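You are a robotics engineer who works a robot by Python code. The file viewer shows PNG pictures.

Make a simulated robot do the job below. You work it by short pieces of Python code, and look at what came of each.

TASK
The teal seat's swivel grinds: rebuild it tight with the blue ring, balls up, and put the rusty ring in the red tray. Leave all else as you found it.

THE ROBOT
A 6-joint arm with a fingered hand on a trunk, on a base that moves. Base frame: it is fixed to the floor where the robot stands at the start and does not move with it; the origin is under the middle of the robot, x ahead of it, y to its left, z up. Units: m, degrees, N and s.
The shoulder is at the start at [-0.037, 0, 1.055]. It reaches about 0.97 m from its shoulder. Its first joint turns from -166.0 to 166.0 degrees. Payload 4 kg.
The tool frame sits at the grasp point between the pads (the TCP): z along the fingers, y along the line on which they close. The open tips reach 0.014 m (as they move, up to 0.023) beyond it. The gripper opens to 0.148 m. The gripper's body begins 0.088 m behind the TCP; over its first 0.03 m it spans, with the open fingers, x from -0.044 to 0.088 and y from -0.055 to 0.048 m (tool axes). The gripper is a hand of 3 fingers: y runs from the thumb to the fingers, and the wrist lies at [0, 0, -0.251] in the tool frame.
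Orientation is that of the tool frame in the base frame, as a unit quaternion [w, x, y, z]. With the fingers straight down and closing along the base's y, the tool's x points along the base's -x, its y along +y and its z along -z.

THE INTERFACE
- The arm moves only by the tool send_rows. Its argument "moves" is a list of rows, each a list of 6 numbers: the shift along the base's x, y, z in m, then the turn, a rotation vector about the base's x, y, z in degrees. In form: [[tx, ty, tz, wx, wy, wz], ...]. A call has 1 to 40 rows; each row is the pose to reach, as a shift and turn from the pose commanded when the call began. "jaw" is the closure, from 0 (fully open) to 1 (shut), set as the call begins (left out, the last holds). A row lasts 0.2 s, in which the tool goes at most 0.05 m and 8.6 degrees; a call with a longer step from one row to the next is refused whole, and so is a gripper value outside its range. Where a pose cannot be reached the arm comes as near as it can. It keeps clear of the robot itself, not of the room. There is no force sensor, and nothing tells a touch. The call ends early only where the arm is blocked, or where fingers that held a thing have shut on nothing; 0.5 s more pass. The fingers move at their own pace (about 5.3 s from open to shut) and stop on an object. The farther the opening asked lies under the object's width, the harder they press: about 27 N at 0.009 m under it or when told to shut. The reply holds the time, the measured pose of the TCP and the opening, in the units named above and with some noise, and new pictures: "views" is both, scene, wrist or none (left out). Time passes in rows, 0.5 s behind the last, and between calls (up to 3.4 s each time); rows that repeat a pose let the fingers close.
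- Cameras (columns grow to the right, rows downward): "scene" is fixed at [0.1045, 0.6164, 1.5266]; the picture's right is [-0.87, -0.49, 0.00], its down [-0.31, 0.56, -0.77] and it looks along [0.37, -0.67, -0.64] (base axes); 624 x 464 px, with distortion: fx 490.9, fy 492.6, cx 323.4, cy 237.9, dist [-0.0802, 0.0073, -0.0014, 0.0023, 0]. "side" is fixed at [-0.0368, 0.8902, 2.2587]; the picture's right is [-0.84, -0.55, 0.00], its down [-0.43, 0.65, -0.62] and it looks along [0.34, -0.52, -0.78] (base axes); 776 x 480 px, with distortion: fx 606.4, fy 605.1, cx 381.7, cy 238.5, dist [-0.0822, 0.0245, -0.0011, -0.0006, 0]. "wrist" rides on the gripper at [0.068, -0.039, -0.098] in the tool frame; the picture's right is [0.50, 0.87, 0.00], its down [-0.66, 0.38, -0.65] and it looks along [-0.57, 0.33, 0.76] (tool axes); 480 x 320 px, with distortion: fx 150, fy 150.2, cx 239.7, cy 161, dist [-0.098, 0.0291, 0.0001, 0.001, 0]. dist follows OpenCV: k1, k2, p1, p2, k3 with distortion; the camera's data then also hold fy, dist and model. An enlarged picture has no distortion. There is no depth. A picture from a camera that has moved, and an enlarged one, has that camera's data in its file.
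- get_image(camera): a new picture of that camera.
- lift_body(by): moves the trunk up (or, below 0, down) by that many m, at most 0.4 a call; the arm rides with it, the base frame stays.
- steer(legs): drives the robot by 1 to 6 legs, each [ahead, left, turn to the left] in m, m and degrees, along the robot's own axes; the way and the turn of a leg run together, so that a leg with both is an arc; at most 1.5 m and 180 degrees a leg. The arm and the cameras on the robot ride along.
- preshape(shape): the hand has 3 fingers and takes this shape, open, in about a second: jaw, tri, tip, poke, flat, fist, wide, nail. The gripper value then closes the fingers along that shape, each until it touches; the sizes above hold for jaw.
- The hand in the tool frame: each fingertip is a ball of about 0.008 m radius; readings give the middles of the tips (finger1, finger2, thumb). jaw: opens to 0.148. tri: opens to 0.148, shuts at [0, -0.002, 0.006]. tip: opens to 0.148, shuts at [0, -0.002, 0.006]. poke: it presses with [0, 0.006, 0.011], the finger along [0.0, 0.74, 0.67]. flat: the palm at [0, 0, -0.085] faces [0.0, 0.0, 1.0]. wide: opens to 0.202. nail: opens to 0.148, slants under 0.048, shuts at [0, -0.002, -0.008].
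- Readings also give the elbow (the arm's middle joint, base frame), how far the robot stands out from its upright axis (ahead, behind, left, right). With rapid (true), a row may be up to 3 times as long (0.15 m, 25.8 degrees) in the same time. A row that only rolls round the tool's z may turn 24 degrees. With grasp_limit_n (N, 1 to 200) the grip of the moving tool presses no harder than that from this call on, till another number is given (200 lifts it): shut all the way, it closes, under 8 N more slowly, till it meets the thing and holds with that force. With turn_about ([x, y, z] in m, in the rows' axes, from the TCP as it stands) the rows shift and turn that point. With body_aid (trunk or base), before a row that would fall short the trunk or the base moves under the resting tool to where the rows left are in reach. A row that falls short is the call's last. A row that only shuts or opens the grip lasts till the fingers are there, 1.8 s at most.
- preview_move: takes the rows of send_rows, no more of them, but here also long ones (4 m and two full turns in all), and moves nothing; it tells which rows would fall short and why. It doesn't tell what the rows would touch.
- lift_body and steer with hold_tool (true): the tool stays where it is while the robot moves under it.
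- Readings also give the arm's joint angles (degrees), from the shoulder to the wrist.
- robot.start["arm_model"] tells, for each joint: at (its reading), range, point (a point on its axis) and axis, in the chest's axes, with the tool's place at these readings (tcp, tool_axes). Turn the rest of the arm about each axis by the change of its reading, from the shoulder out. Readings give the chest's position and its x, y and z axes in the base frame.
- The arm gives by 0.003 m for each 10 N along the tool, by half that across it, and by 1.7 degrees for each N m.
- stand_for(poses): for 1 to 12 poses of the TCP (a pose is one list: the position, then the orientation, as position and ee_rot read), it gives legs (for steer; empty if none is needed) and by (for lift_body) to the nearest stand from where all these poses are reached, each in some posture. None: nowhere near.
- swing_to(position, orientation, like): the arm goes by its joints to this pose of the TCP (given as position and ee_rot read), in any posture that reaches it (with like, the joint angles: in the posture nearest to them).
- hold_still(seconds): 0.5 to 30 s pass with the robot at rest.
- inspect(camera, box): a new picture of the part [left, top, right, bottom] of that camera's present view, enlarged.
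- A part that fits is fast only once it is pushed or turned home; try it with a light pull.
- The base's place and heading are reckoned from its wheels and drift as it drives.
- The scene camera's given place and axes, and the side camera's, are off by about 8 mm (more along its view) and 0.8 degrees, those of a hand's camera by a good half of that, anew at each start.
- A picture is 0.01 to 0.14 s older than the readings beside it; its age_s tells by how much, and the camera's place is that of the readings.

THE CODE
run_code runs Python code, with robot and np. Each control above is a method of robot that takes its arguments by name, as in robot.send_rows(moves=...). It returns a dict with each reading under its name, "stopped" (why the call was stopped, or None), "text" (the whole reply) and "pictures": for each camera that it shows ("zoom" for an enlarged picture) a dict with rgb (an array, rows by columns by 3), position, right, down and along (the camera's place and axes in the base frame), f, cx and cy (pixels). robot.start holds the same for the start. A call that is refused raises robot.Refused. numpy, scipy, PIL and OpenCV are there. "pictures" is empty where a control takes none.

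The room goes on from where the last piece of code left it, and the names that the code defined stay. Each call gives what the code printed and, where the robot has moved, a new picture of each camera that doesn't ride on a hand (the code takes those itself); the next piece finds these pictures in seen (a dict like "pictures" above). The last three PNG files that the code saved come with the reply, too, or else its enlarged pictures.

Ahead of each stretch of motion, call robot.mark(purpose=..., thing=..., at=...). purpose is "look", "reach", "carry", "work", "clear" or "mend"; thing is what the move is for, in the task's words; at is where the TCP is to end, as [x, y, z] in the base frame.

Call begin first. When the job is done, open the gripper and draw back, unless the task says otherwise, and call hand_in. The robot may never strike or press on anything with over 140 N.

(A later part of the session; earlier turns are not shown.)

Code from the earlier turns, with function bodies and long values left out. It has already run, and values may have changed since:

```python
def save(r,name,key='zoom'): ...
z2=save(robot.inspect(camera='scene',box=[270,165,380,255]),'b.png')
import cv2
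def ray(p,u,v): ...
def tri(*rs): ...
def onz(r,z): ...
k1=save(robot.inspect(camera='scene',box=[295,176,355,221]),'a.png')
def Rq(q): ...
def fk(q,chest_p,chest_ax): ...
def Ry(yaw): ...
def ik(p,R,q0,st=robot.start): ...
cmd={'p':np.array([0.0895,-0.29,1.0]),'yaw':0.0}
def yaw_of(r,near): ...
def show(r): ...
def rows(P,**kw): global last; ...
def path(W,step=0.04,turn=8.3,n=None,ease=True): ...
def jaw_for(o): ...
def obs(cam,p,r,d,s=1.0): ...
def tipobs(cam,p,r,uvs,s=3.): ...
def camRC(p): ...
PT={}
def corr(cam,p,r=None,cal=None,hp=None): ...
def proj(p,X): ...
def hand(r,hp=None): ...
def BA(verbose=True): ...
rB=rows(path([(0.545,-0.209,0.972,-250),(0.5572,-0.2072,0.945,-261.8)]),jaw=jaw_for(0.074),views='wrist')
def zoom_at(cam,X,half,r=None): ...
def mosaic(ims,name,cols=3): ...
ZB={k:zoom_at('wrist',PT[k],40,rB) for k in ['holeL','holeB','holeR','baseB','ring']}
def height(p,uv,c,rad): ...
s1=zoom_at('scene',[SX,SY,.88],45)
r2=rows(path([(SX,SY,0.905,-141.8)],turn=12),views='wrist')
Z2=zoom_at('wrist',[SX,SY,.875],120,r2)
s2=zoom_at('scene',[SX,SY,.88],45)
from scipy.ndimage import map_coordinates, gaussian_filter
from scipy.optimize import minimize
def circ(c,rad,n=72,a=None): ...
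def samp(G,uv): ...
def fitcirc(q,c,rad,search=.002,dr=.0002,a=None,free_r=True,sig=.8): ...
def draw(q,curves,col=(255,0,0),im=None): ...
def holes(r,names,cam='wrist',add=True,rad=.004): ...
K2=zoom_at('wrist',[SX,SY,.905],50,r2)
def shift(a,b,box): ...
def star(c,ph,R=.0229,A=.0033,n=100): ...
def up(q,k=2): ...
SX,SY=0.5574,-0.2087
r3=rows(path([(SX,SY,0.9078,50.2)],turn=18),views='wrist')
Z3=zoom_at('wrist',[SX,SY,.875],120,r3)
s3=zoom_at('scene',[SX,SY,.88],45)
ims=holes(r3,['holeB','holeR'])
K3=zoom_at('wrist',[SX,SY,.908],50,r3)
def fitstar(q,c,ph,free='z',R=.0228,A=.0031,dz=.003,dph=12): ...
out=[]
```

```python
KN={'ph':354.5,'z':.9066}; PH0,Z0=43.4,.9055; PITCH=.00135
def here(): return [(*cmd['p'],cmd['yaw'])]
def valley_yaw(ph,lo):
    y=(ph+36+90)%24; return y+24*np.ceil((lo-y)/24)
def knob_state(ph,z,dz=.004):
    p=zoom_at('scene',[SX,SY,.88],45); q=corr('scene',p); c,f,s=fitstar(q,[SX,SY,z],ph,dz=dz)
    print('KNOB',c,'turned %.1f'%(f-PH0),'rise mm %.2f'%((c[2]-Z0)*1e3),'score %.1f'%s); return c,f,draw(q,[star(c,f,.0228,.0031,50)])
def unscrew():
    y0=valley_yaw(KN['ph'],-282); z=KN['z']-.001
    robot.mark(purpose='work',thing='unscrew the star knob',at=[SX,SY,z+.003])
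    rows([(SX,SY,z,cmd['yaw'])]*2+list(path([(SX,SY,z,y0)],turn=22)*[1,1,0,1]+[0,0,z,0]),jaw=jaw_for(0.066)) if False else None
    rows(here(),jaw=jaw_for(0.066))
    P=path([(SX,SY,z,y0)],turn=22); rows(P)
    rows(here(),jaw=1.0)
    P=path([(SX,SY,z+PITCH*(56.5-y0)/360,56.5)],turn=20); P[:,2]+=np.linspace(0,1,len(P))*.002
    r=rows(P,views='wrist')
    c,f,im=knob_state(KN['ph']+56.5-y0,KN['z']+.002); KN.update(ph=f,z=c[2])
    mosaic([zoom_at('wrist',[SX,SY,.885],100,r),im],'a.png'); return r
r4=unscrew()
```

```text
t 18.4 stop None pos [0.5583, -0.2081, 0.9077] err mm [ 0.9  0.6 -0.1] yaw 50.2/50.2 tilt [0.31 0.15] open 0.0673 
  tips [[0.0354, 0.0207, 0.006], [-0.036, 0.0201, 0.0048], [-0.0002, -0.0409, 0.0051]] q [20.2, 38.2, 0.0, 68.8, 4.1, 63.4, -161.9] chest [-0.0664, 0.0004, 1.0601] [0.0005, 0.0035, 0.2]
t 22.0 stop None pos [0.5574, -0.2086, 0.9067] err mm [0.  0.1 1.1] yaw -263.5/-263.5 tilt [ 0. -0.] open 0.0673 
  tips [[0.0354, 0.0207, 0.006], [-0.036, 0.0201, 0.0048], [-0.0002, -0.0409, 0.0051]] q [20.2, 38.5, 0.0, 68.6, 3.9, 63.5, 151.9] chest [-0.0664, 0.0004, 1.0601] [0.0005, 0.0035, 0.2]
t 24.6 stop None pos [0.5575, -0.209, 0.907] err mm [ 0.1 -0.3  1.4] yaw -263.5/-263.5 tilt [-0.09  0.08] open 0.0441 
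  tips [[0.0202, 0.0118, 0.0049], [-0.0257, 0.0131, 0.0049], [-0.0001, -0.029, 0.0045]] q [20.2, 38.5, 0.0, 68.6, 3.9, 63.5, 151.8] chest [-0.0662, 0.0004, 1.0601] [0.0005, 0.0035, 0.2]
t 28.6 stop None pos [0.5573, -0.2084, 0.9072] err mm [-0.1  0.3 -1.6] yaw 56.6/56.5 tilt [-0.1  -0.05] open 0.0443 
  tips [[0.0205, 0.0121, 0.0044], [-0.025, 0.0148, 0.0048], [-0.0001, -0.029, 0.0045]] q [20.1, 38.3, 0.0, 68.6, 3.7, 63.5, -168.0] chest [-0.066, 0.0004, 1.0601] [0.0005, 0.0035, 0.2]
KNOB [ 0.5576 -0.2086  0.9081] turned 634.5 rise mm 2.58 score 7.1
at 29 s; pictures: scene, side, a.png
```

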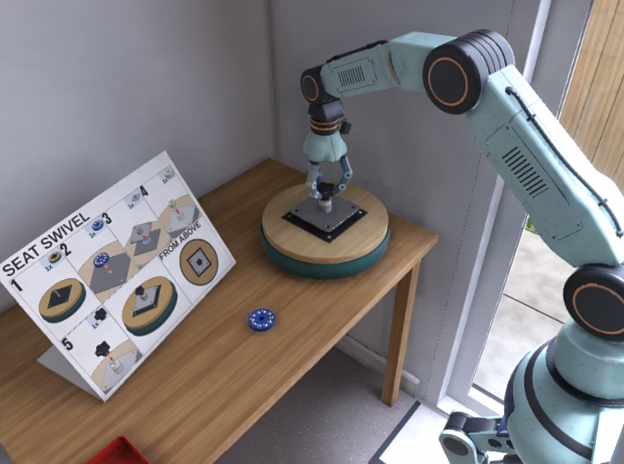

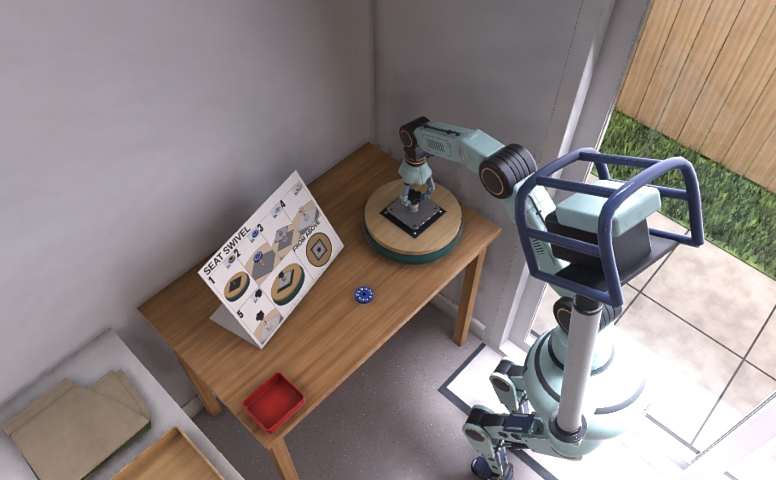

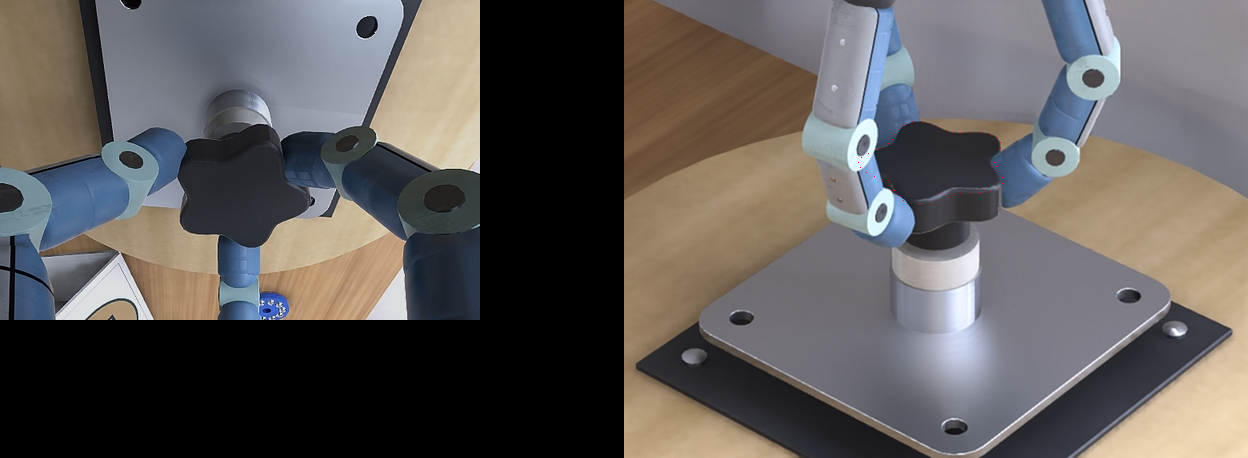

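```python
PITCH=.0015
r5=unscrew()
```

```text
t 30.4 stop None pos [0.5569, -0.2094, 0.9079] err mm [-0.5 -0.7 -0.9] yaw 56.5/56.5 tilt [ 0.21 -0.15] open 0.065 
  tips [[0.0347, 0.0197, 0.0056], [-0.035, 0.0208, 0.006], [-0.0006, -0.0408, 0.0052]] q [20.2, 38.2, 0.0, 68.6, 3.8, 63.5, -168.0] chest [-0.0664, 0.0004, 1.0601] [0.0005, 0.0035, 0.2]
t 34.2 stop None pos [0.5568, -0.2088, 0.9083] err mm [-0.6 -0.1  1.2] yaw -276.5/-276.1 tilt [-0.08  0.09] open 0.065 
  tips [[0.0347, 0.0197, 0.0056], [-0.035, 0.0208, 0.006], [-0.0006, -0.0408, 0.0052]] q [20.3, 38.4, 0.0, 68.5, 4.0, 63.8, 164.7] chest [-0.0664, 0.0004, 1.0601] [0.0005, 0.0035, 0.2]
t 36.1 stop None pos [0.5576, -0.2097, 0.9063] err mm [ 0.2 -1.  -0.8] yaw -276.2/-276.1 tilt [-0.09 -0.08] open 0.0396 
  tips [[0.0239, 0.0149, 0.0054], [-0.0261, 0.0159, 0.0047], [-0.0004, -0.0234, 0.0047]] q [20.3, 38.5, 0.0, 68.5, 3.9, 63.6, 164.4] chest [-0.0663, 0.0002, 1.0601] [0.0005, 0.0035, 0.2]
t 40.1 stop None pos [0.5563, -0.2083, 0.9082] err mm [-1.1  0.4 -2.3] yaw 56.6/56.5 tilt [-0.36  0.19] open 0.0396 
  tips [[0.0251, 0.0137, 0.006], [-0.0253, 0.0149, 0.0044], [-0.0001, -0.0236, 0.0049]] q [20.2, 38.3, 0.0, 68.5, 3.8, 64.0, -168.2] chest [-0.0661, -0.0, 1.0601] [0.0005, 0.0035, 0.2]
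KNOB [ 0.5579 -0.2084  0.9093] turned 963.4 rise mm 3.83 score 7.0
at 40 s; pictures: scene, side, a.png
```

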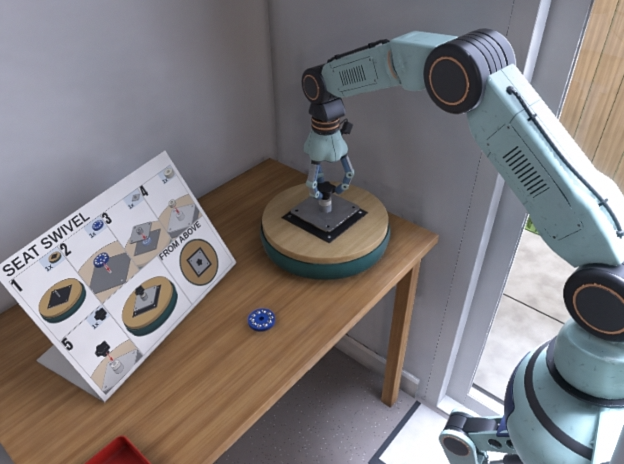

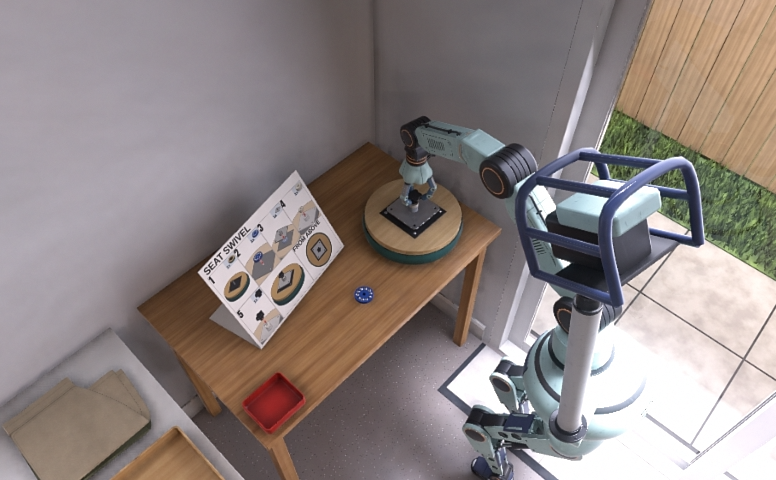

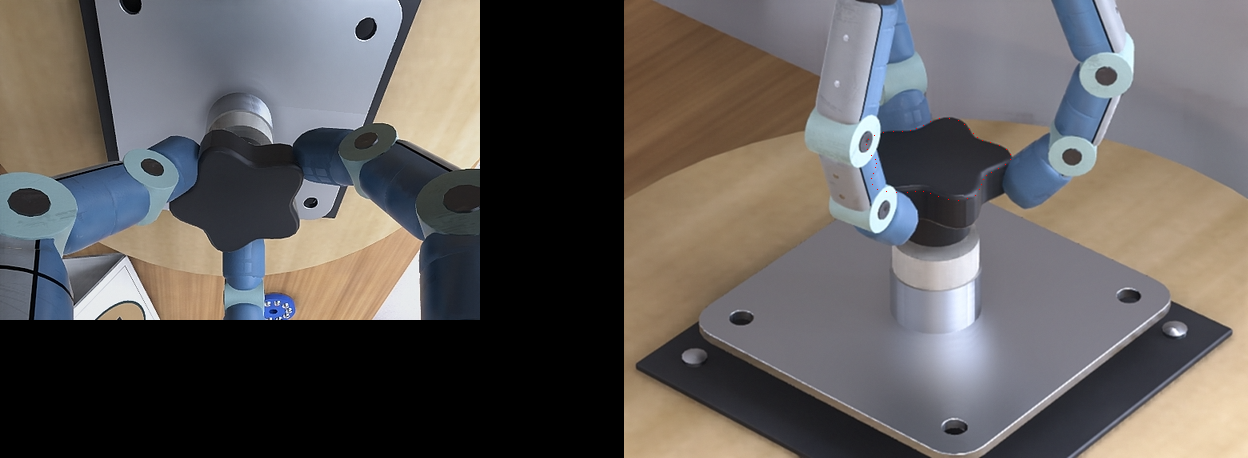

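```python
def unscrew():
    y0=valley_yaw(KN['ph'],-282); z=KN['z']-.0005
    robot.mark(purpose='work',thing='unscrew the star knob',at=[SX,SY,z+.004])
    rows(here(),jaw=jaw_for(0.066))
    P=path([(SX,SY,z,y0)],turn=22); rows(P)
    rows(here(),jaw=1.0)
    P=path([(SX,SY,z+PITCH*(57.5-y0)/360,57.5)],turn=20); P[:,2]+=np.linspace(0,1,len(P))*.003
    r=rows(P,views='wrist')
    c,f,im=knob_state(KN['ph']+57.5-y0,KN['z']+.002); KN.update(ph=f,z=c[2]); print('thread rise',(f-PH0)/360*1.5)
    mosaic([zoom_at('wrist',[SX,SY,.885],100,r),im],'a.png'); return r
r6=unscrew()
```

```text
t 41.3 stop None pos [0.5574, -0.2083, 0.9123] err mm [0.  0.4 1.8] yaw 56.6/56.5 tilt [-0.21  0.15] open 0.0674 
  tips [[0.0358, 0.0215, 0.0058], [-0.0359, 0.0205, 0.0059], [0.0004, -0.0409, 0.0064]] q [20.2, 38.2, 0.0, 68.3, 3.9, 64.3, -168.2] chest [-0.0664, 0.0004, 1.0601] [0.0005, 0.0035, 0.2]
t 44.8 stop None pos [0.5564, -0.2077, 0.908] err mm [-1.   1.  -0.8] yaw -259.3/-259.2 tilt [-0.02  0.16] open 0.0669 
  tips [[0.0358, 0.0215, 0.0058], [-0.0351, 0.0198, 0.0062], [0.0004, -0.0409, 0.0064]] q [20.3, 38.2, 0.0, 68.5, 4.1, 63.9, 147.4] chest [-0.0664, 0.0004, 1.0601] [0.0005, 0.0035, 0.2]
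t 47.1 stop None pos [0.5576, -0.2085, 0.9077] err mm [ 0.2  0.2 -1.1] yaw -259.1/-259.2 tilt [-0.1   0.23] open 0.0435 
  tips [[0.02, 0.013, 0.0043], [-0.0242, 0.0144, 0.0051], [-0.0002, -0.0295, 0.0053]] q [20.3, 38.3, 0.0, 68.5, 4.1, 63.8, 147.3] chest [-0.0662, 0.0005, 1.0601] [0.0005, 0.0035, 0.2]
t 50.8 stop None pos [0.5577, -0.2077, 0.91] err mm [ 0.3  1.  -3.2] yaw 57.6/57.5 tilt [-0.41  0.04] open 0.0429 
  tips [[0.0213, 0.012, 0.0055], [-0.0251, 0.0147, 0.0044], [-0.0002, -0.0295, 0.0053]] q [20.1, 38.3, 0.0, 68.2, 3.7, 64.3, -169.1] chest [-0.066, 0.0003, 1.0601] [0.0005, 0.0035, 0.2]
KNOB [ 0.5579 -0.2084  0.9108] turned 1280.4 rise mm 5.32 score 6.8
thread rise 5.334993922587309
at 51 s; pictures: scene, side, a.png
```

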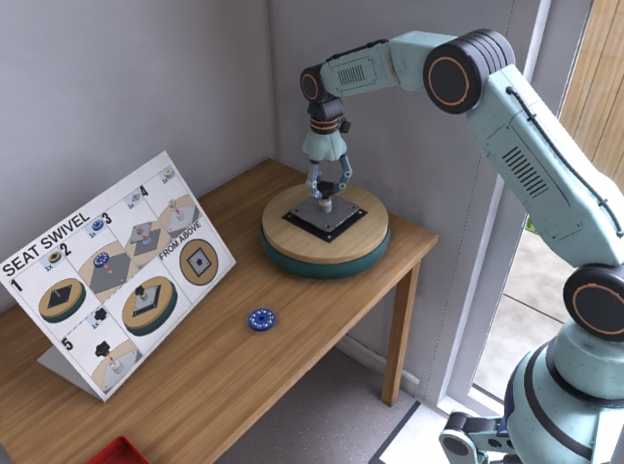

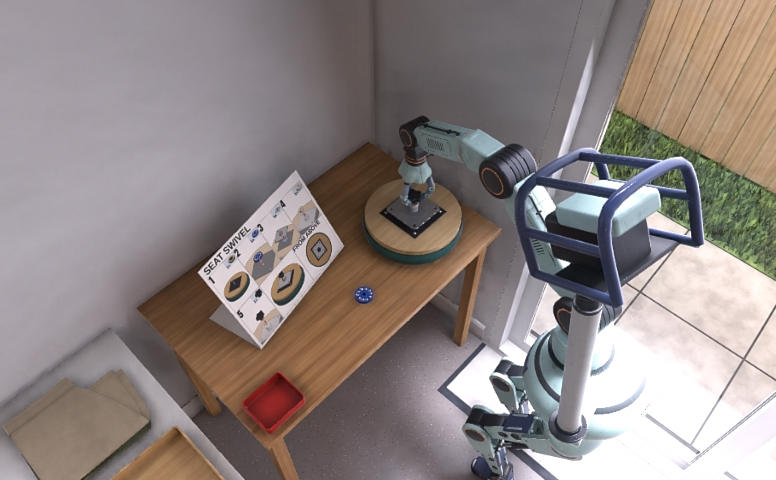

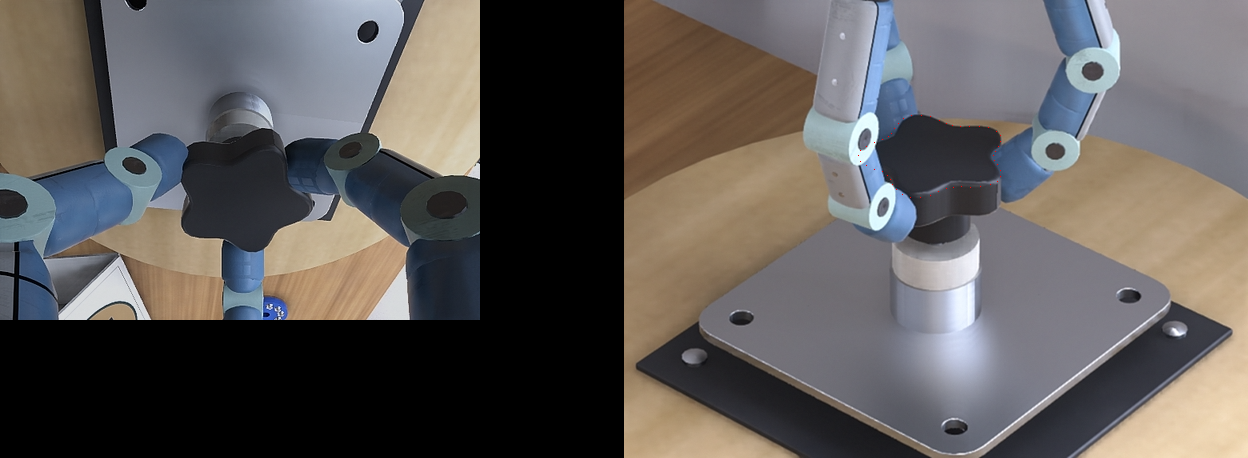

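```python
r7=unscrew()
```

```text
t 52.1 stop None pos [0.5571, -0.2082, 0.9127] err mm [-0.3  0.5 -0.5] yaw 57.6/57.5 tilt [-0.1  -0.06] open 0.0668 
  tips [[0.0355, 0.0203, 0.0056], [-0.0356, 0.0202, 0.0059], [-0.001, -0.0406, 0.0049]] q [20.1, 38.1, 0.0, 68.1, 3.7, 64.4, -168.9] chest [-0.0664, 0.0004, 1.0601] [0.0005, 0.0035, 0.2]
t 56.0 stop None pos [0.5577, -0.2086, 0.9113] err mm [0.3 0.1 1. ] yaw -278.1/-278.2 tilt [-0.09 -0.08] open 0.0665 
  tips [[0.0355, 0.0203, 0.0056], [-0.0356, 0.0194, 0.0058], [-0.001, -0.0406, 0.0049]] q [20.2, 38.2, 0.0, 68.2, 3.8, 64.2, 166.7] chest [-0.0663, 0.0004, 1.0601] [0.0005, 0.0035, 0.2]
t 58.3 stop None pos [0.5579, -0.2086, 0.9097] err mm [ 0.5  0.1 -0.6] yaw -278.0/-278.2 tilt [-0.24  0.1 ] open 0.0399 
  tips [[0.0243, 0.0151, 0.0053], [-0.0258, 0.0156, 0.0044], [0.0003, -0.0226, 0.0047]] q [20.2, 38.3, 0.0, 68.2, 3.8, 64.2, 166.5] chest [-0.0663, 0.0003, 1.0601] [0.0005, 0.0035, 0.2]
t 62.3 stop None pos [0.5575, -0.2083, 0.9159] err mm [0.1 0.4 1.2] yaw 57.9/57.5 tilt [-0.1  -0.06] open 0.0399 
  tips [[0.0251, 0.0137, 0.0049], [-0.0251, 0.0144, 0.0045], [-0.0005, -0.0247, 0.0051]] q [20.3, 37.9, 0.0, 68.1, 3.9, 64.6, -169.5] chest [-0.0664, 0.0003, 1.0601] [0.0005, 0.0035, 0.2]
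KNOB [ 0.5582 -0.2082  0.9167] turned 1618.3 rise mm 11.17 score 6.8
thread rise 6.742825904757147
at 62 s; pictures: scene, side, a.png
```

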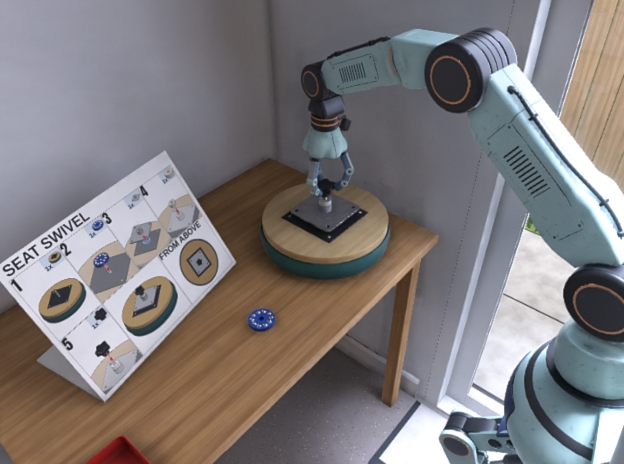

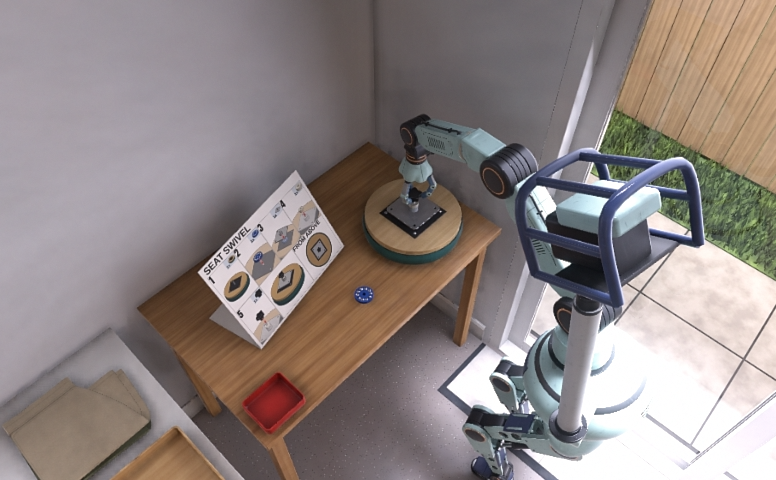

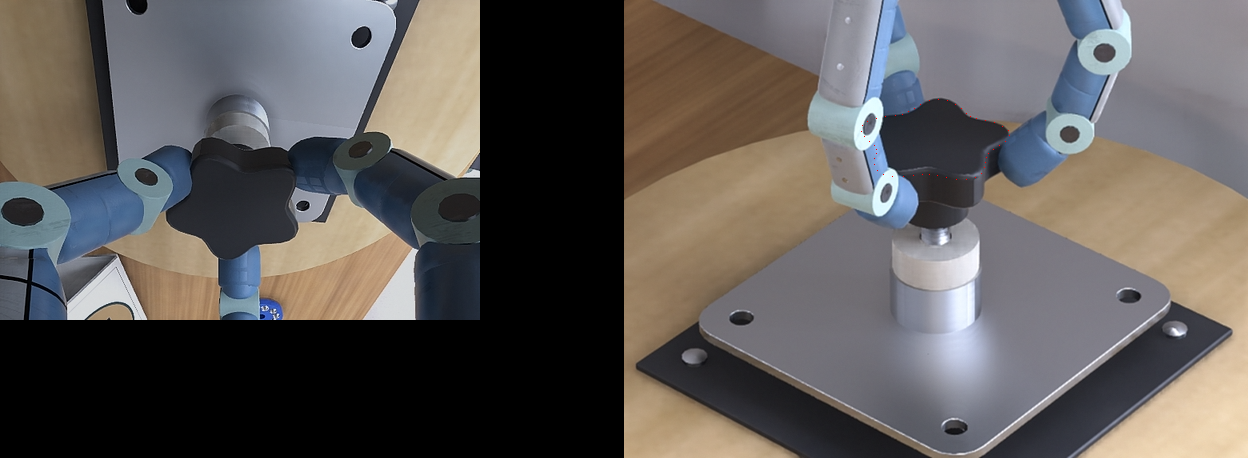

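```python
ZT=0.759
KP=np.array([0.452,0.012])
robot.mark(purpose='carry',thing='star knob, to the table',at=[*KP,ZT+.0262])
P=np.vstack([[(SX,SY,.921,57.5)],path([(SX,SY,.94,56),(0.52,-0.12,.945,45),(0.458,0.0,.88,32),(*KP,.83,29),(*KP,.80,29)],step=.036)[1:],[(*KP,.791,29),(*KP,ZT+.0262,29)]])
print(P)
r8=rows(P,views='wrist')
a=zoom_at('scene',[*KP,.775],40); b=zoom_at('scene',[SX,SY,.87],30); w=zoom_at('wrist',[*KP,.775],90,r8)
mosaic([a,b,w],'a.png'); sStud=b
```

```text
[[ 0.5574 -0.2087  0.921  57.5   ]
 [ 0.5491 -0.1883  0.9432 52.3745]
 [ 0.5366 -0.1581  0.9445 49.0419]
 [ 0.5236 -0.128   0.945  45.8938]
 [ 0.5097 -0.0986  0.9427 42.6709]
 [ 0.4953 -0.0704  0.9341 39.874 ]
 [ 0.4813 -0.0439  0.921  37.2896]
 [ 0.4683 -0.0195  0.9035 34.7343]
 [ 0.4579  0.0002  0.8797 31.9689]
 [ 0.453   0.01    0.849  29.5665]
 [ 0.452   0.012   0.8164 29.    ]
 [ 0.452   0.012   0.8    29.    ]
 [ 0.452   0.012   0.791  29.    ]
 [ 0.452   0.012   0.7852 29.    ]]
t 65.4 stop None pos [0.4515, 0.0128, 0.7856] err mm [-0.5  0.8  0.4] yaw 29.0/29.0 tilt [0. 0.] open 0.0403 
  tips [[0.0238, 0.0136, 0.0043], [-0.0262, 0.0155, 0.0046], [-0.0005, -0.0247, 0.0051]] q [-1.6, 31.1, 0.0, 107.3, -0.5, 31.4, -116.9] chest [-0.0664, 0.0005, 1.0602] [0.0005, 0.0035, 0.2]
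at 65 s; pictures: scene, side, a.png
```

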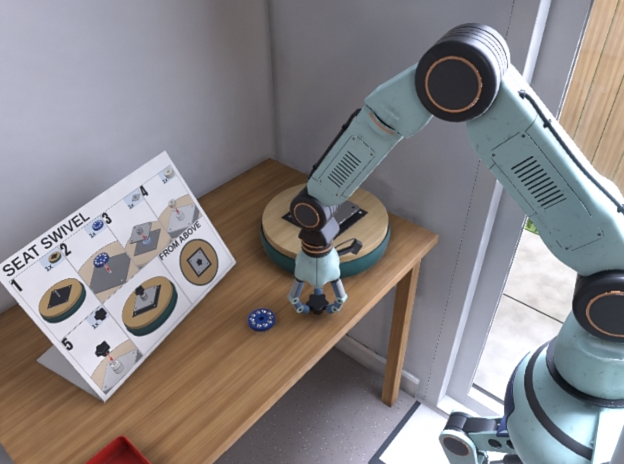

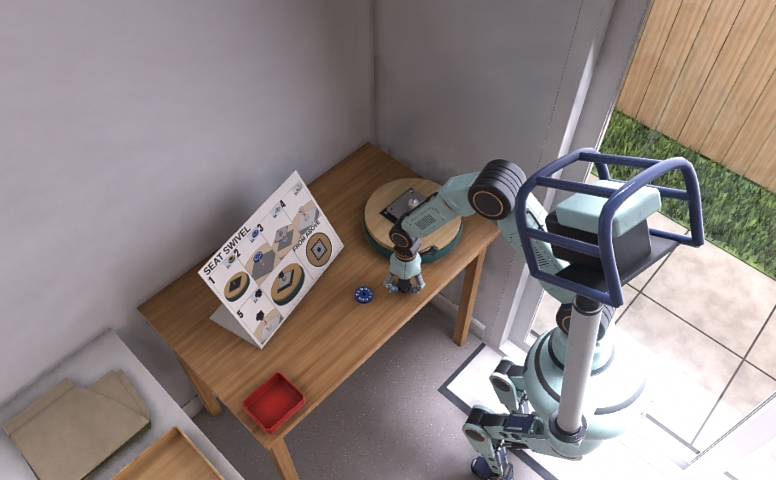

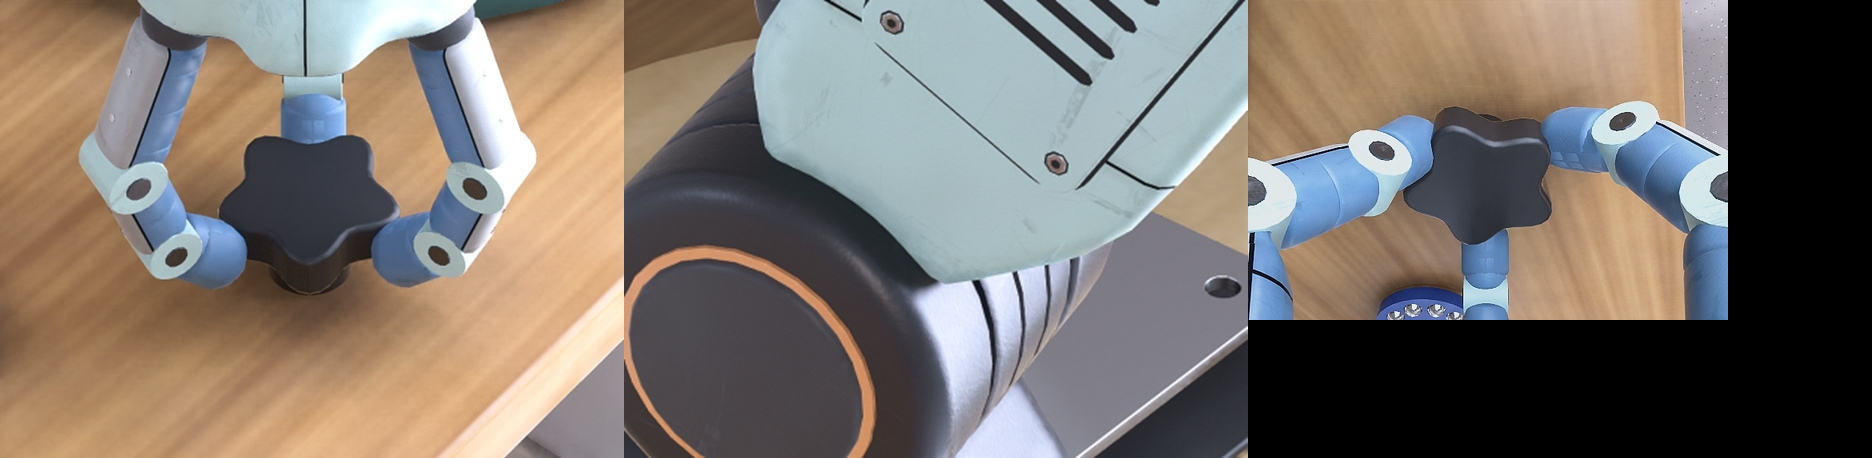

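```python
def ortho(q,c,half,z,res=.0004):
    g=np.arange(-half,half,res); X,Y=np.meshgrid(g,g); uv=proj(q,np.c_[c[0]-Y.ravel(),c[1]-X.ravel(),np.full(X.size,z)])
    return samp(q['rgb'].astype(float),uv).reshape(len(g),len(g),3)
def sweep(c,half,r,zs,hw=45):
    pw=corr('wrist',zoom_at('wrist',[*c,ZT],hw,r),r); ps=corr('scene',zoom_at('scene',[*c,ZT],52)); out=[]
    for z in zs:
        A=[ortho(q,c,half,z).mean(2) for q in(pw,ps)]; A=[gaussian_filter(a,1)-gaussian_filter(a,8) for a in A]; A=[(a-a.mean())/a.std() for a in A]; out.append((A[0]*A[1]).mean())
    i=int(np.argmax(out)); print(c,zs[i],out[i]); return [ortho(q,c,half,zs[i]).astype(np.uint8) for q in(pw,ps)]
ims=[]
for c in [(.43,.085),(.45,.11),(.55,.03)]: ims+=sweep(np.array(c),.02,r8,np.arange(.75,.768,.0003))
wr=zoom_at('wrist',PT['ring'],45,r8); q=corr('wrist',wr,r8); R_=PT['ring']
ims.append(draw(q,[circ(R_,.028),circ(R_-[0,0,.008],.028),circ(R_,.0055,20)]))
c,f,s=fitstar(corr('scene',a),[*KP,.7865],KN['ph']-28.5); print(c,f%72,s)
c,f,s=fitstar(corr('wrist',w,r8),[*KP,.7865],KN['ph']-28.5); print(c,f%72,s)
mosaic(ims[:6],'a.png',6); mosaic([ims[6],zoom_at('side',[SX,SY,.87],30)],'b.png')
```

```text
[0.43  0.085] 0.7580999999999991 0.5772200395267724
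[0.45 0.11] 0.7577999999999991 0.9495430682067032
[0.55 0.03] 0.7616999999999987 0.44650263486148334
[0.4527 0.0124 0.7877] 47.42806181113019 7.363784140576763
[0.4536 0.0111 0.7882] 48.14285940364584 6.935375029221585
at 65 s; pictures: a.png, b.png
```

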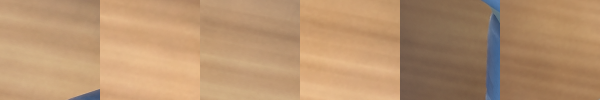

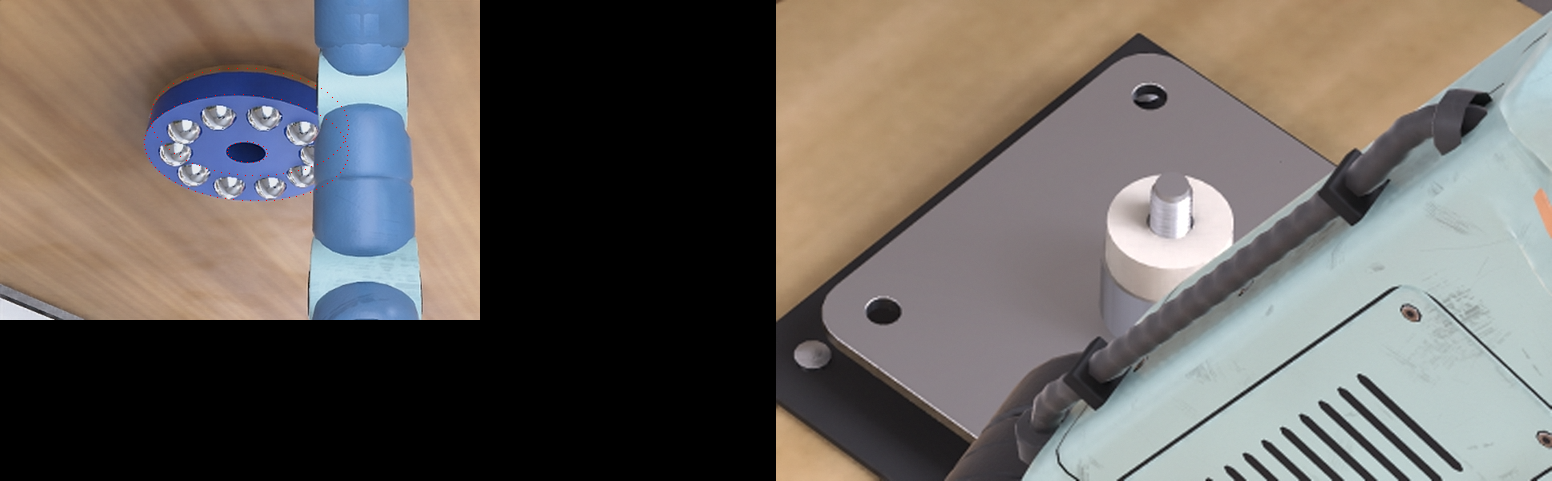

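```python
q=corr('wrist',wr,r8); c,rr,s=fitcirc(q,PT['ring'],.0055); print(c,rr); obs('wrist',wr,r8,{'ring':proj(q,c)[0]},.7); BA(False); print(PT['ring'])
ZT=.758
robot.mark(purpose='carry',thing='star knob, to the table',at=[*KP,.7828])
rows([(*KP,.7828,29)])
robot.mark(purpose='clear',thing='star knob',at=[*KP,.83])
r9=rows(here(),jaw=jaw_for(.064),views='wrist')
a=zoom_at('scene',[*KP,.775],40); w=zoom_at('wrist',[*KP,.785],55,r9)
print(fitstar(corr('scene',a),[*KP,.786],47)); print(fitstar(corr('wrist',w,r9),[*KP,.786],47))
def smooth(t): return t*t*(3-2*t)
def hop(to,z_up,z_dn,ztop,step=.04,slow0=.012,slow1=.012,turn=8.3):
    """straight up to z_up, arch over (Bezier), straight down from z_dn"""
    a=np.r_[cmd['p'],cmd['yaw']]; b=np.array(to,float)
    A=a.copy();A[2]=max(z_up,a[2]); B=b.copy();B[2]=max(z_dn,b[2])
    t=np.linspace(0,1,300)[:,None]; zc=(ztop-.125*(A[2]+B[2]))/.75
    A2=A.copy();A2[2]=max(zc,A[2]+.005);B2=B.copy();B2[2]=max(zc,B[2]+.005)
    F=np.vstack([a+(A-a)*t,(1-t)**3*A+3*(1-t)**2*t*A2+3*(1-t)*t*t*B2+t**3*B,B+(b-B)*t])
    ds=np.linalg.norm(np.diff(F[:,:3],axis=0),axis=1); s=np.cumsum(ds); s0=A[2]-a[2]; s1=s[-1]-(B[2]-b[2])
    v=np.minimum(step,np.minimum(slow0+.6*np.clip(s-s0,0,None),slow1+.6*np.clip(s1-s,0,None)))
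    T=np.r_[0,np.cumsum(np.maximum(ds/v,np.abs(np.diff(F[:,3]))/turn)+1e-9)]; N=int(np.ceil(T[-1]))
    return np.array([np.interp(np.arange(1,N+1)/N*T[-1],T,F[:,i]) for i in range(4)]).T
robot.mark(purpose='reach',thing='white spacer',at=[SX,SY,.878])
P=hop((SX,SY,.8775,29),.83,.91,.925,slow0=.018,slow1=.014); print(P)
r10=rows(P,views='wrist')
b=zoom_at('scene',[SX,SY,.87],35); w=zoom_at('wrist',[SX,SY,.875],55,r10); a2=zoom_at('scene',[*KP,.775],30)
mosaic([a2,b,w],'a.png'); sSp,wSp=b,w
```

```text
[0.5406 0.0949 0.7691] 0.00544240356991538
[0.5404 0.0947 0.7691]
t 65.7 stop None pos [0.4516, 0.0123, 0.7853] err mm [-0.4  0.3  2.5] yaw 29.0/29.0 tilt [ 0.14 -0.08] open 0.0405 
  tips [[0.0238, 0.0136, 0.0043], [-0.0262, 0.0155, 0.0046], [-0.0005, -0.0247, 0.0051]] q [-1.5, 31.2, 0.0, 107.2, -0.5, 31.4, -117.0] chest [-0.0669, 0.0006, 1.0602] [0.0005, 0.0035, 0.2]
t 67.6 stop None pos [0.452, 0.0123, 0.7835] err mm [0.  0.3 0.7] yaw 29.0/29.0 tilt [0.11 0.03] open 0.0638 
  tips [[0.0351, 0.0197, 0.0062], [-0.0348, 0.0209, 0.0052], [0.0001, -0.0406, 0.0057]] q [-1.4, 31.6, 0.0, 107.2, -0.5, 31.0, -117.0] chest [-0.0664, 0.0004, 1.0601] [0.0005, 0.0035, 0.2]
(array([0.4525, 0.0123, 0.7885]), np.float64(47.46686552594169), np.float64(5.903160515088175))
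(array([0.4536, 0.0111, 0.7874]), np.float64(46.892031615312426), np.float64(8.347937516571955))
[[ 0.452   0.012   0.8001 29.    ]
 [ 0.452   0.012   0.8174 29.    ]
 [ 0.4521  0.0118  0.8352 29.    ]
 [ 0.4552  0.0053  0.8619 29.    ]
 [ 0.4659 -0.0171  0.8908 29.    ]
 [ 0.4803 -0.0473  0.9095 29.    ]
 [ 0.4961 -0.0804  0.9211 29.    ]
 [ 0.5125 -0.1146  0.9274 29.    ]
 [ 0.529  -0.1492  0.9293 29.    ]
 [ 0.5452 -0.1831  0.926  29.    ]
 [ 0.5553 -0.2044  0.9176 29.    ]
 [ 0.5574 -0.2087  0.9044 29.    ]
 [ 0.5574 -0.2087  0.891  29.    ]
 [ 0.5574 -0.2087  0.8775 29.    ]]
t 70.9 stop None pos [0.5578, -0.2077, 0.8776] err mm [0.4 1.  0.1] yaw 29.0/29.0 tilt [0. 0.] open 0.0639 
  tips [[0.0351, 0.0197, 0.0062], [-0.0348, 0.0209, 0.0052], [0.0001, -0.0406, 0.0057]] q [20.1, 40.3, 0.0, 70.1, 4.0, 60.1, -140.7] chest [-0.0665, 0.0004, 1.0601] [0.0005, 0.0035, 0.2]
at 71 s; pictures: scene, side, a.png
```

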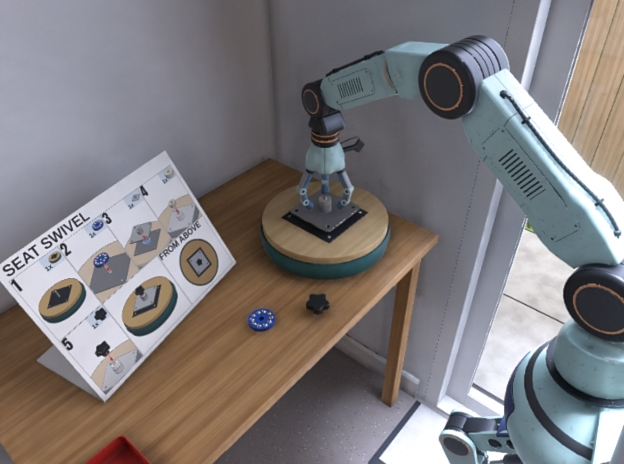

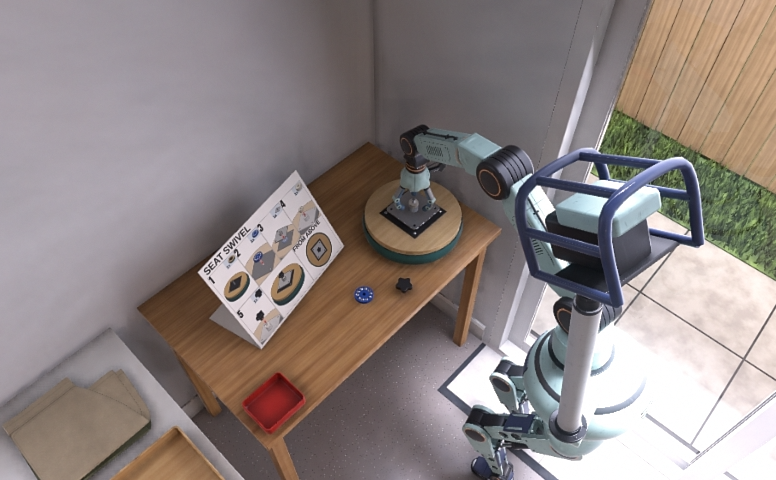

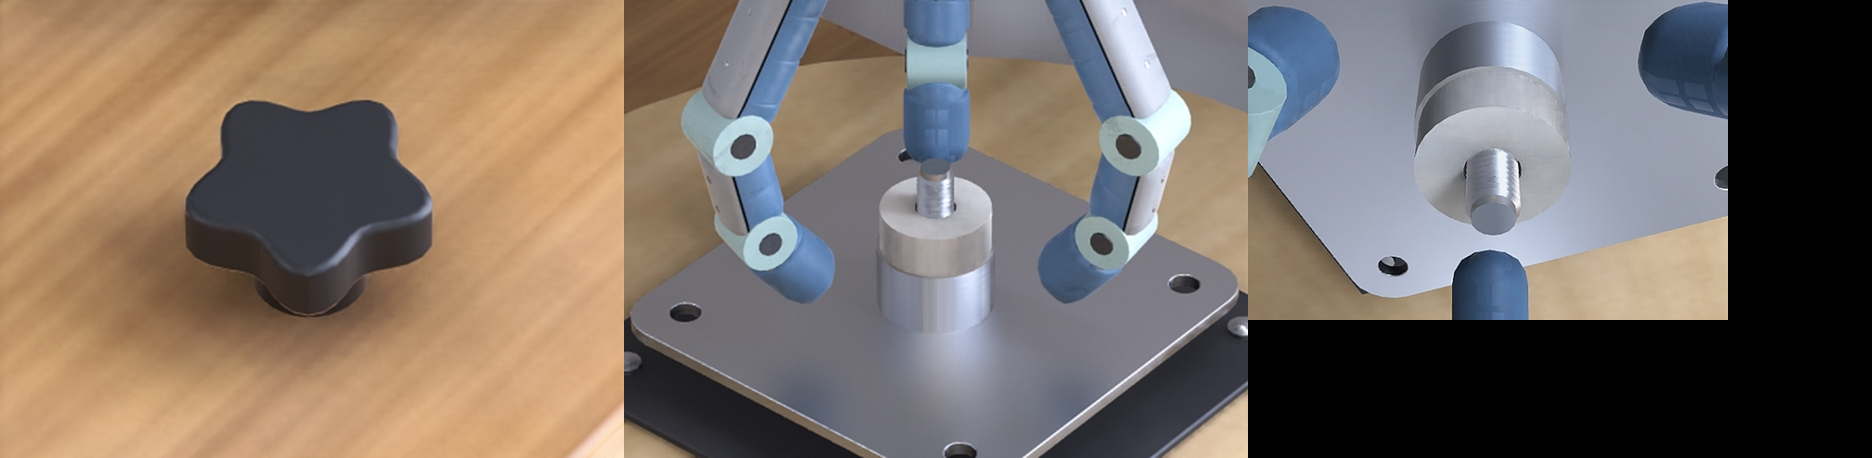

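```python
ZT=.759
qs=corr('scene',sSp); qw=corr('wrist',wSp,r10)
X,e=tri(ray(qs,935.5-624,166.5),ray(qw,1493.5-1248,218.5)); print(X,e)
obs('scene',sSp,None,{'stud':(311.5,166.5)},.7); obs('wrist',wSp,r10,{'stud':(245.5,218.5)},.7)
print('hole check',[ (fitcirc(qs,PT[k],.0042)[0]-PT[k])*1e3 for k in('holeL','holeR')],[ (fitcirc(corr('scene',k1),PT[k],.0042)[0]-PT[k])*1e3 for k in('holeL','holeR')])
ims=holes(r10,['holeR'])
BA(); 
qs=corr('scene',sSp); qw=corr('wrist',wSp,r10)
for z in(.8775,.878,.8785): print(fitcirc(qs,[SX,SY,z],.015),fitcirc(qw,[SX,SY,z],.015))
robot.mark(purpose='reach',thing='white spacer',at=[SX,SY,.8775])
r11=rows(here()*2,jaw=1.0,grasp_limit_n=15,views='wrist')
b=zoom_at('scene',[SX,SY,.87],35); w=zoom_at('wrist',[SX,SY,.875],55,r11)
mosaic([b,w],'a.png'); w11=w;b11=b
```

```text
[ 0.5571 -0.2083  0.8911] [0.00019910406572109414, 0.0001991040657212233]
hole check [array([ 0.0373, -0.0001,  0.    ]), array([0.1973, 0.2036, 0.    ])] [array([-0.0605,  0.055 ,  0.    ]), array([-0.0841,  0.1745,  0.    ])]
holeR [-0.4597  0.2841  0.    ] 0.004242720242870945 13.87024280813326
cost 34.54162450946828 212
scene [  2.6918  -4.9509 -12.5172] [ 0.1845 -0.0945  0.1489]
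side [-0.7514 -2.9379  4.0609] [-0.0267  0.2014  0.4134]
wrist [-1.7141 -2.7243  4.8169] [0.4043 0.019  0.3746]
baseB [ 0.6165 -0.2954  0.8302] [0.4557 0.4404 0.7908]
baseF [ 0.4982 -0.1215  0.8301] [0.3807 0.3854 0.7703]
baseL [ 0.6443 -0.1489  0.8302] [0.421  0.4019 0.7804]
baseR [ 0.4704 -0.268   0.8302] [0.3839 0.349  0.7766]
cf1 [0.6846 0.3923 0.7567] [5.6082 2.8777 7.5605]
cf2 [ 0.6982 -0.0275  0.7565] [5.4128 5.975  7.5749]
holeB [ 0.5955 -0.2643  0.8479] [0.3024 0.2916 0.7708]
holeF [ 0.5189 -0.1527  0.8481] [0.292  0.2737 0.7373]
holeL [ 0.6133 -0.1703  0.8481] [0.318  0.28   0.7494]
holeR [ 0.5013 -0.247   0.8479] [0.2768 0.2609 0.748 ]
ring [0.5404 0.0946 0.7692] [0.7823 0.563  0.9471]
stud [ 0.5573 -0.2085  0.891 ] [0.3017 0.3052 0.6866]
tFR [ 0.8961 -0.4711  0.7566] [6.7919 9.2581 7.5512]
tNR [ 0.3119 -0.3539  0.7563] [2.847  8.4665 7.5679]
centre [ 0.5573 -0.2086  0.848 ] [ 0.5573 -0.2085  0.8302]
(array([ 0.5579, -0.2093,  0.8775]), np.float64(0.015022074634241473), np.float64(5.956351152999014)) (array([ 0.5576, -0.2081,  0.8775]), np.float64(0.01508298091766586), np.float64(5.157964171008276))
(array([ 0.5576, -0.2087,  0.878 ]), np.float64(0.015009880811501147), np.float64(5.958400231417544)) (array([ 0.5574, -0.2084,  0.878 ]), np.float64(0.015001869298597894), np.float64(5.166646366509796))
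(array([ 0.5572, -0.2081,  0.8785]), np.float64(0.014997889700319343), np.float64(5.960348263070933)) (array([ 0.5572, -0.2088,  0.8785]), np.float64(0.014921749126872122), np.float64(5.175422323966398))
t 73.1 stop None pos [0.558, -0.208, 0.8775] err mm [0.6 0.7 0. ] yaw 29.0/29.0 tilt [ 0.14 -0.08] open 0.0224 
  tips [[0.017, 0.0097, 0.0055], [-0.019, 0.0112, 0.0064], [0.0006, -0.0183, 0.0052]] q [20.1, 40.3, 0.0, 70.1, 4.0, 60.1, -140.7] chest [-0.0663, 0.0003, 1.0601] [0.0005, 0.0035, 0.2]
at 73 s; pictures: scene, side, a.png
```

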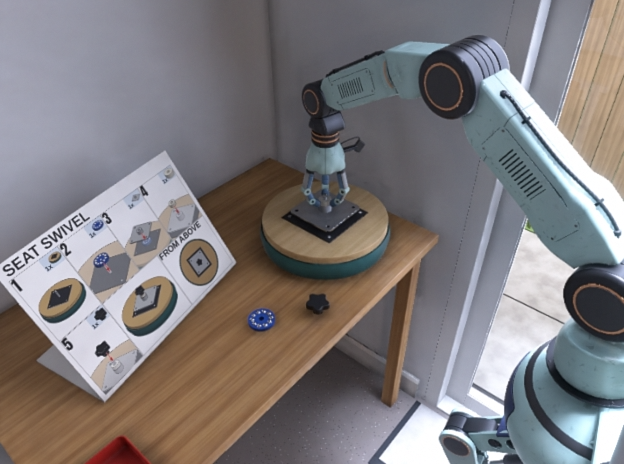

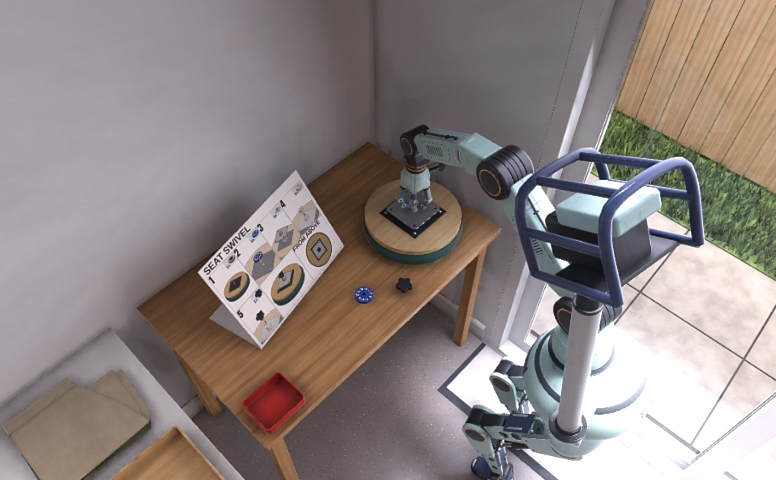

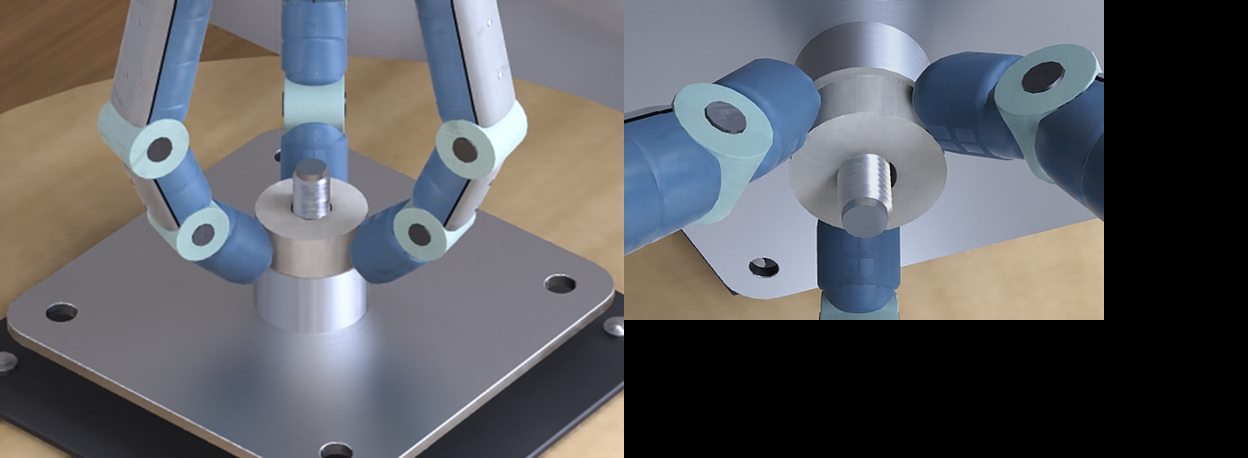

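```python
SP=np.array([0.615,0.02])
robot.mark(purpose='carry',thing='white spacer, to the table',at=[*SP,.772])
P=hop((*SP,.772,29),.912,.795,.925,slow0=.01,slow1=.011); print(P)
assert all(p[2]>.865 for p in P if np.hypot(p[0]-SX,p[1]-SY)<.2)
r12=rows(P,views='wrist')
b=zoom_at('scene',[*SP,.77],35); w=zoom_at('wrist',[*SP,.77],55,r12)
mosaic([b,w],'a.png')
```

```text
[[ 0.5574 -0.2087  0.8872 29.    ]
 [ 0.5574 -0.2087  0.8969 29.    ]
 [ 0.5574 -0.2087  0.9065 29.    ]
 [ 0.5577 -0.2074  0.9166 29.    ]
 [ 0.5611 -0.1939  0.926  29.    ]
 [ 0.5685 -0.1647  0.9317 29.    ]
 [ 0.5779 -0.1272  0.9309 29.    ]
 [ 0.5872 -0.0903  0.9239 29.    ]
 [ 0.5961 -0.0551  0.9107 29.    ]
 [ 0.6041 -0.0233  0.8903 29.    ]
 [ 0.6104  0.0018  0.8617 29.    ]
 [ 0.614   0.016   0.8283 29.    ]
 [ 0.6149  0.0196  0.8061 29.    ]
 [ 0.615   0.02    0.7933 29.    ]
 [ 0.615   0.02    0.7826 29.    ]
 [ 0.615   0.02    0.772  29.    ]]
t 76.8 stop None pos [0.6147, 0.02, 0.7755] err mm [-0.3  0.   3.5] yaw 28.9/29.0 tilt [ 0.25 -0.05] open 0.0227 
  tips [[0.0178, 0.0102, 0.0071], [-0.0181, 0.0113, 0.0065], [0.0005, -0.0167, 0.0063]] q [-1.7, 52.0, 0.0, 63.7, -0.3, 54.0, -117.0] chest [-0.0669, 0.0005, 1.0601] [0.0005, 0.0035, 0.2]
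at 77 s; pictures: scene, side, a.png
```

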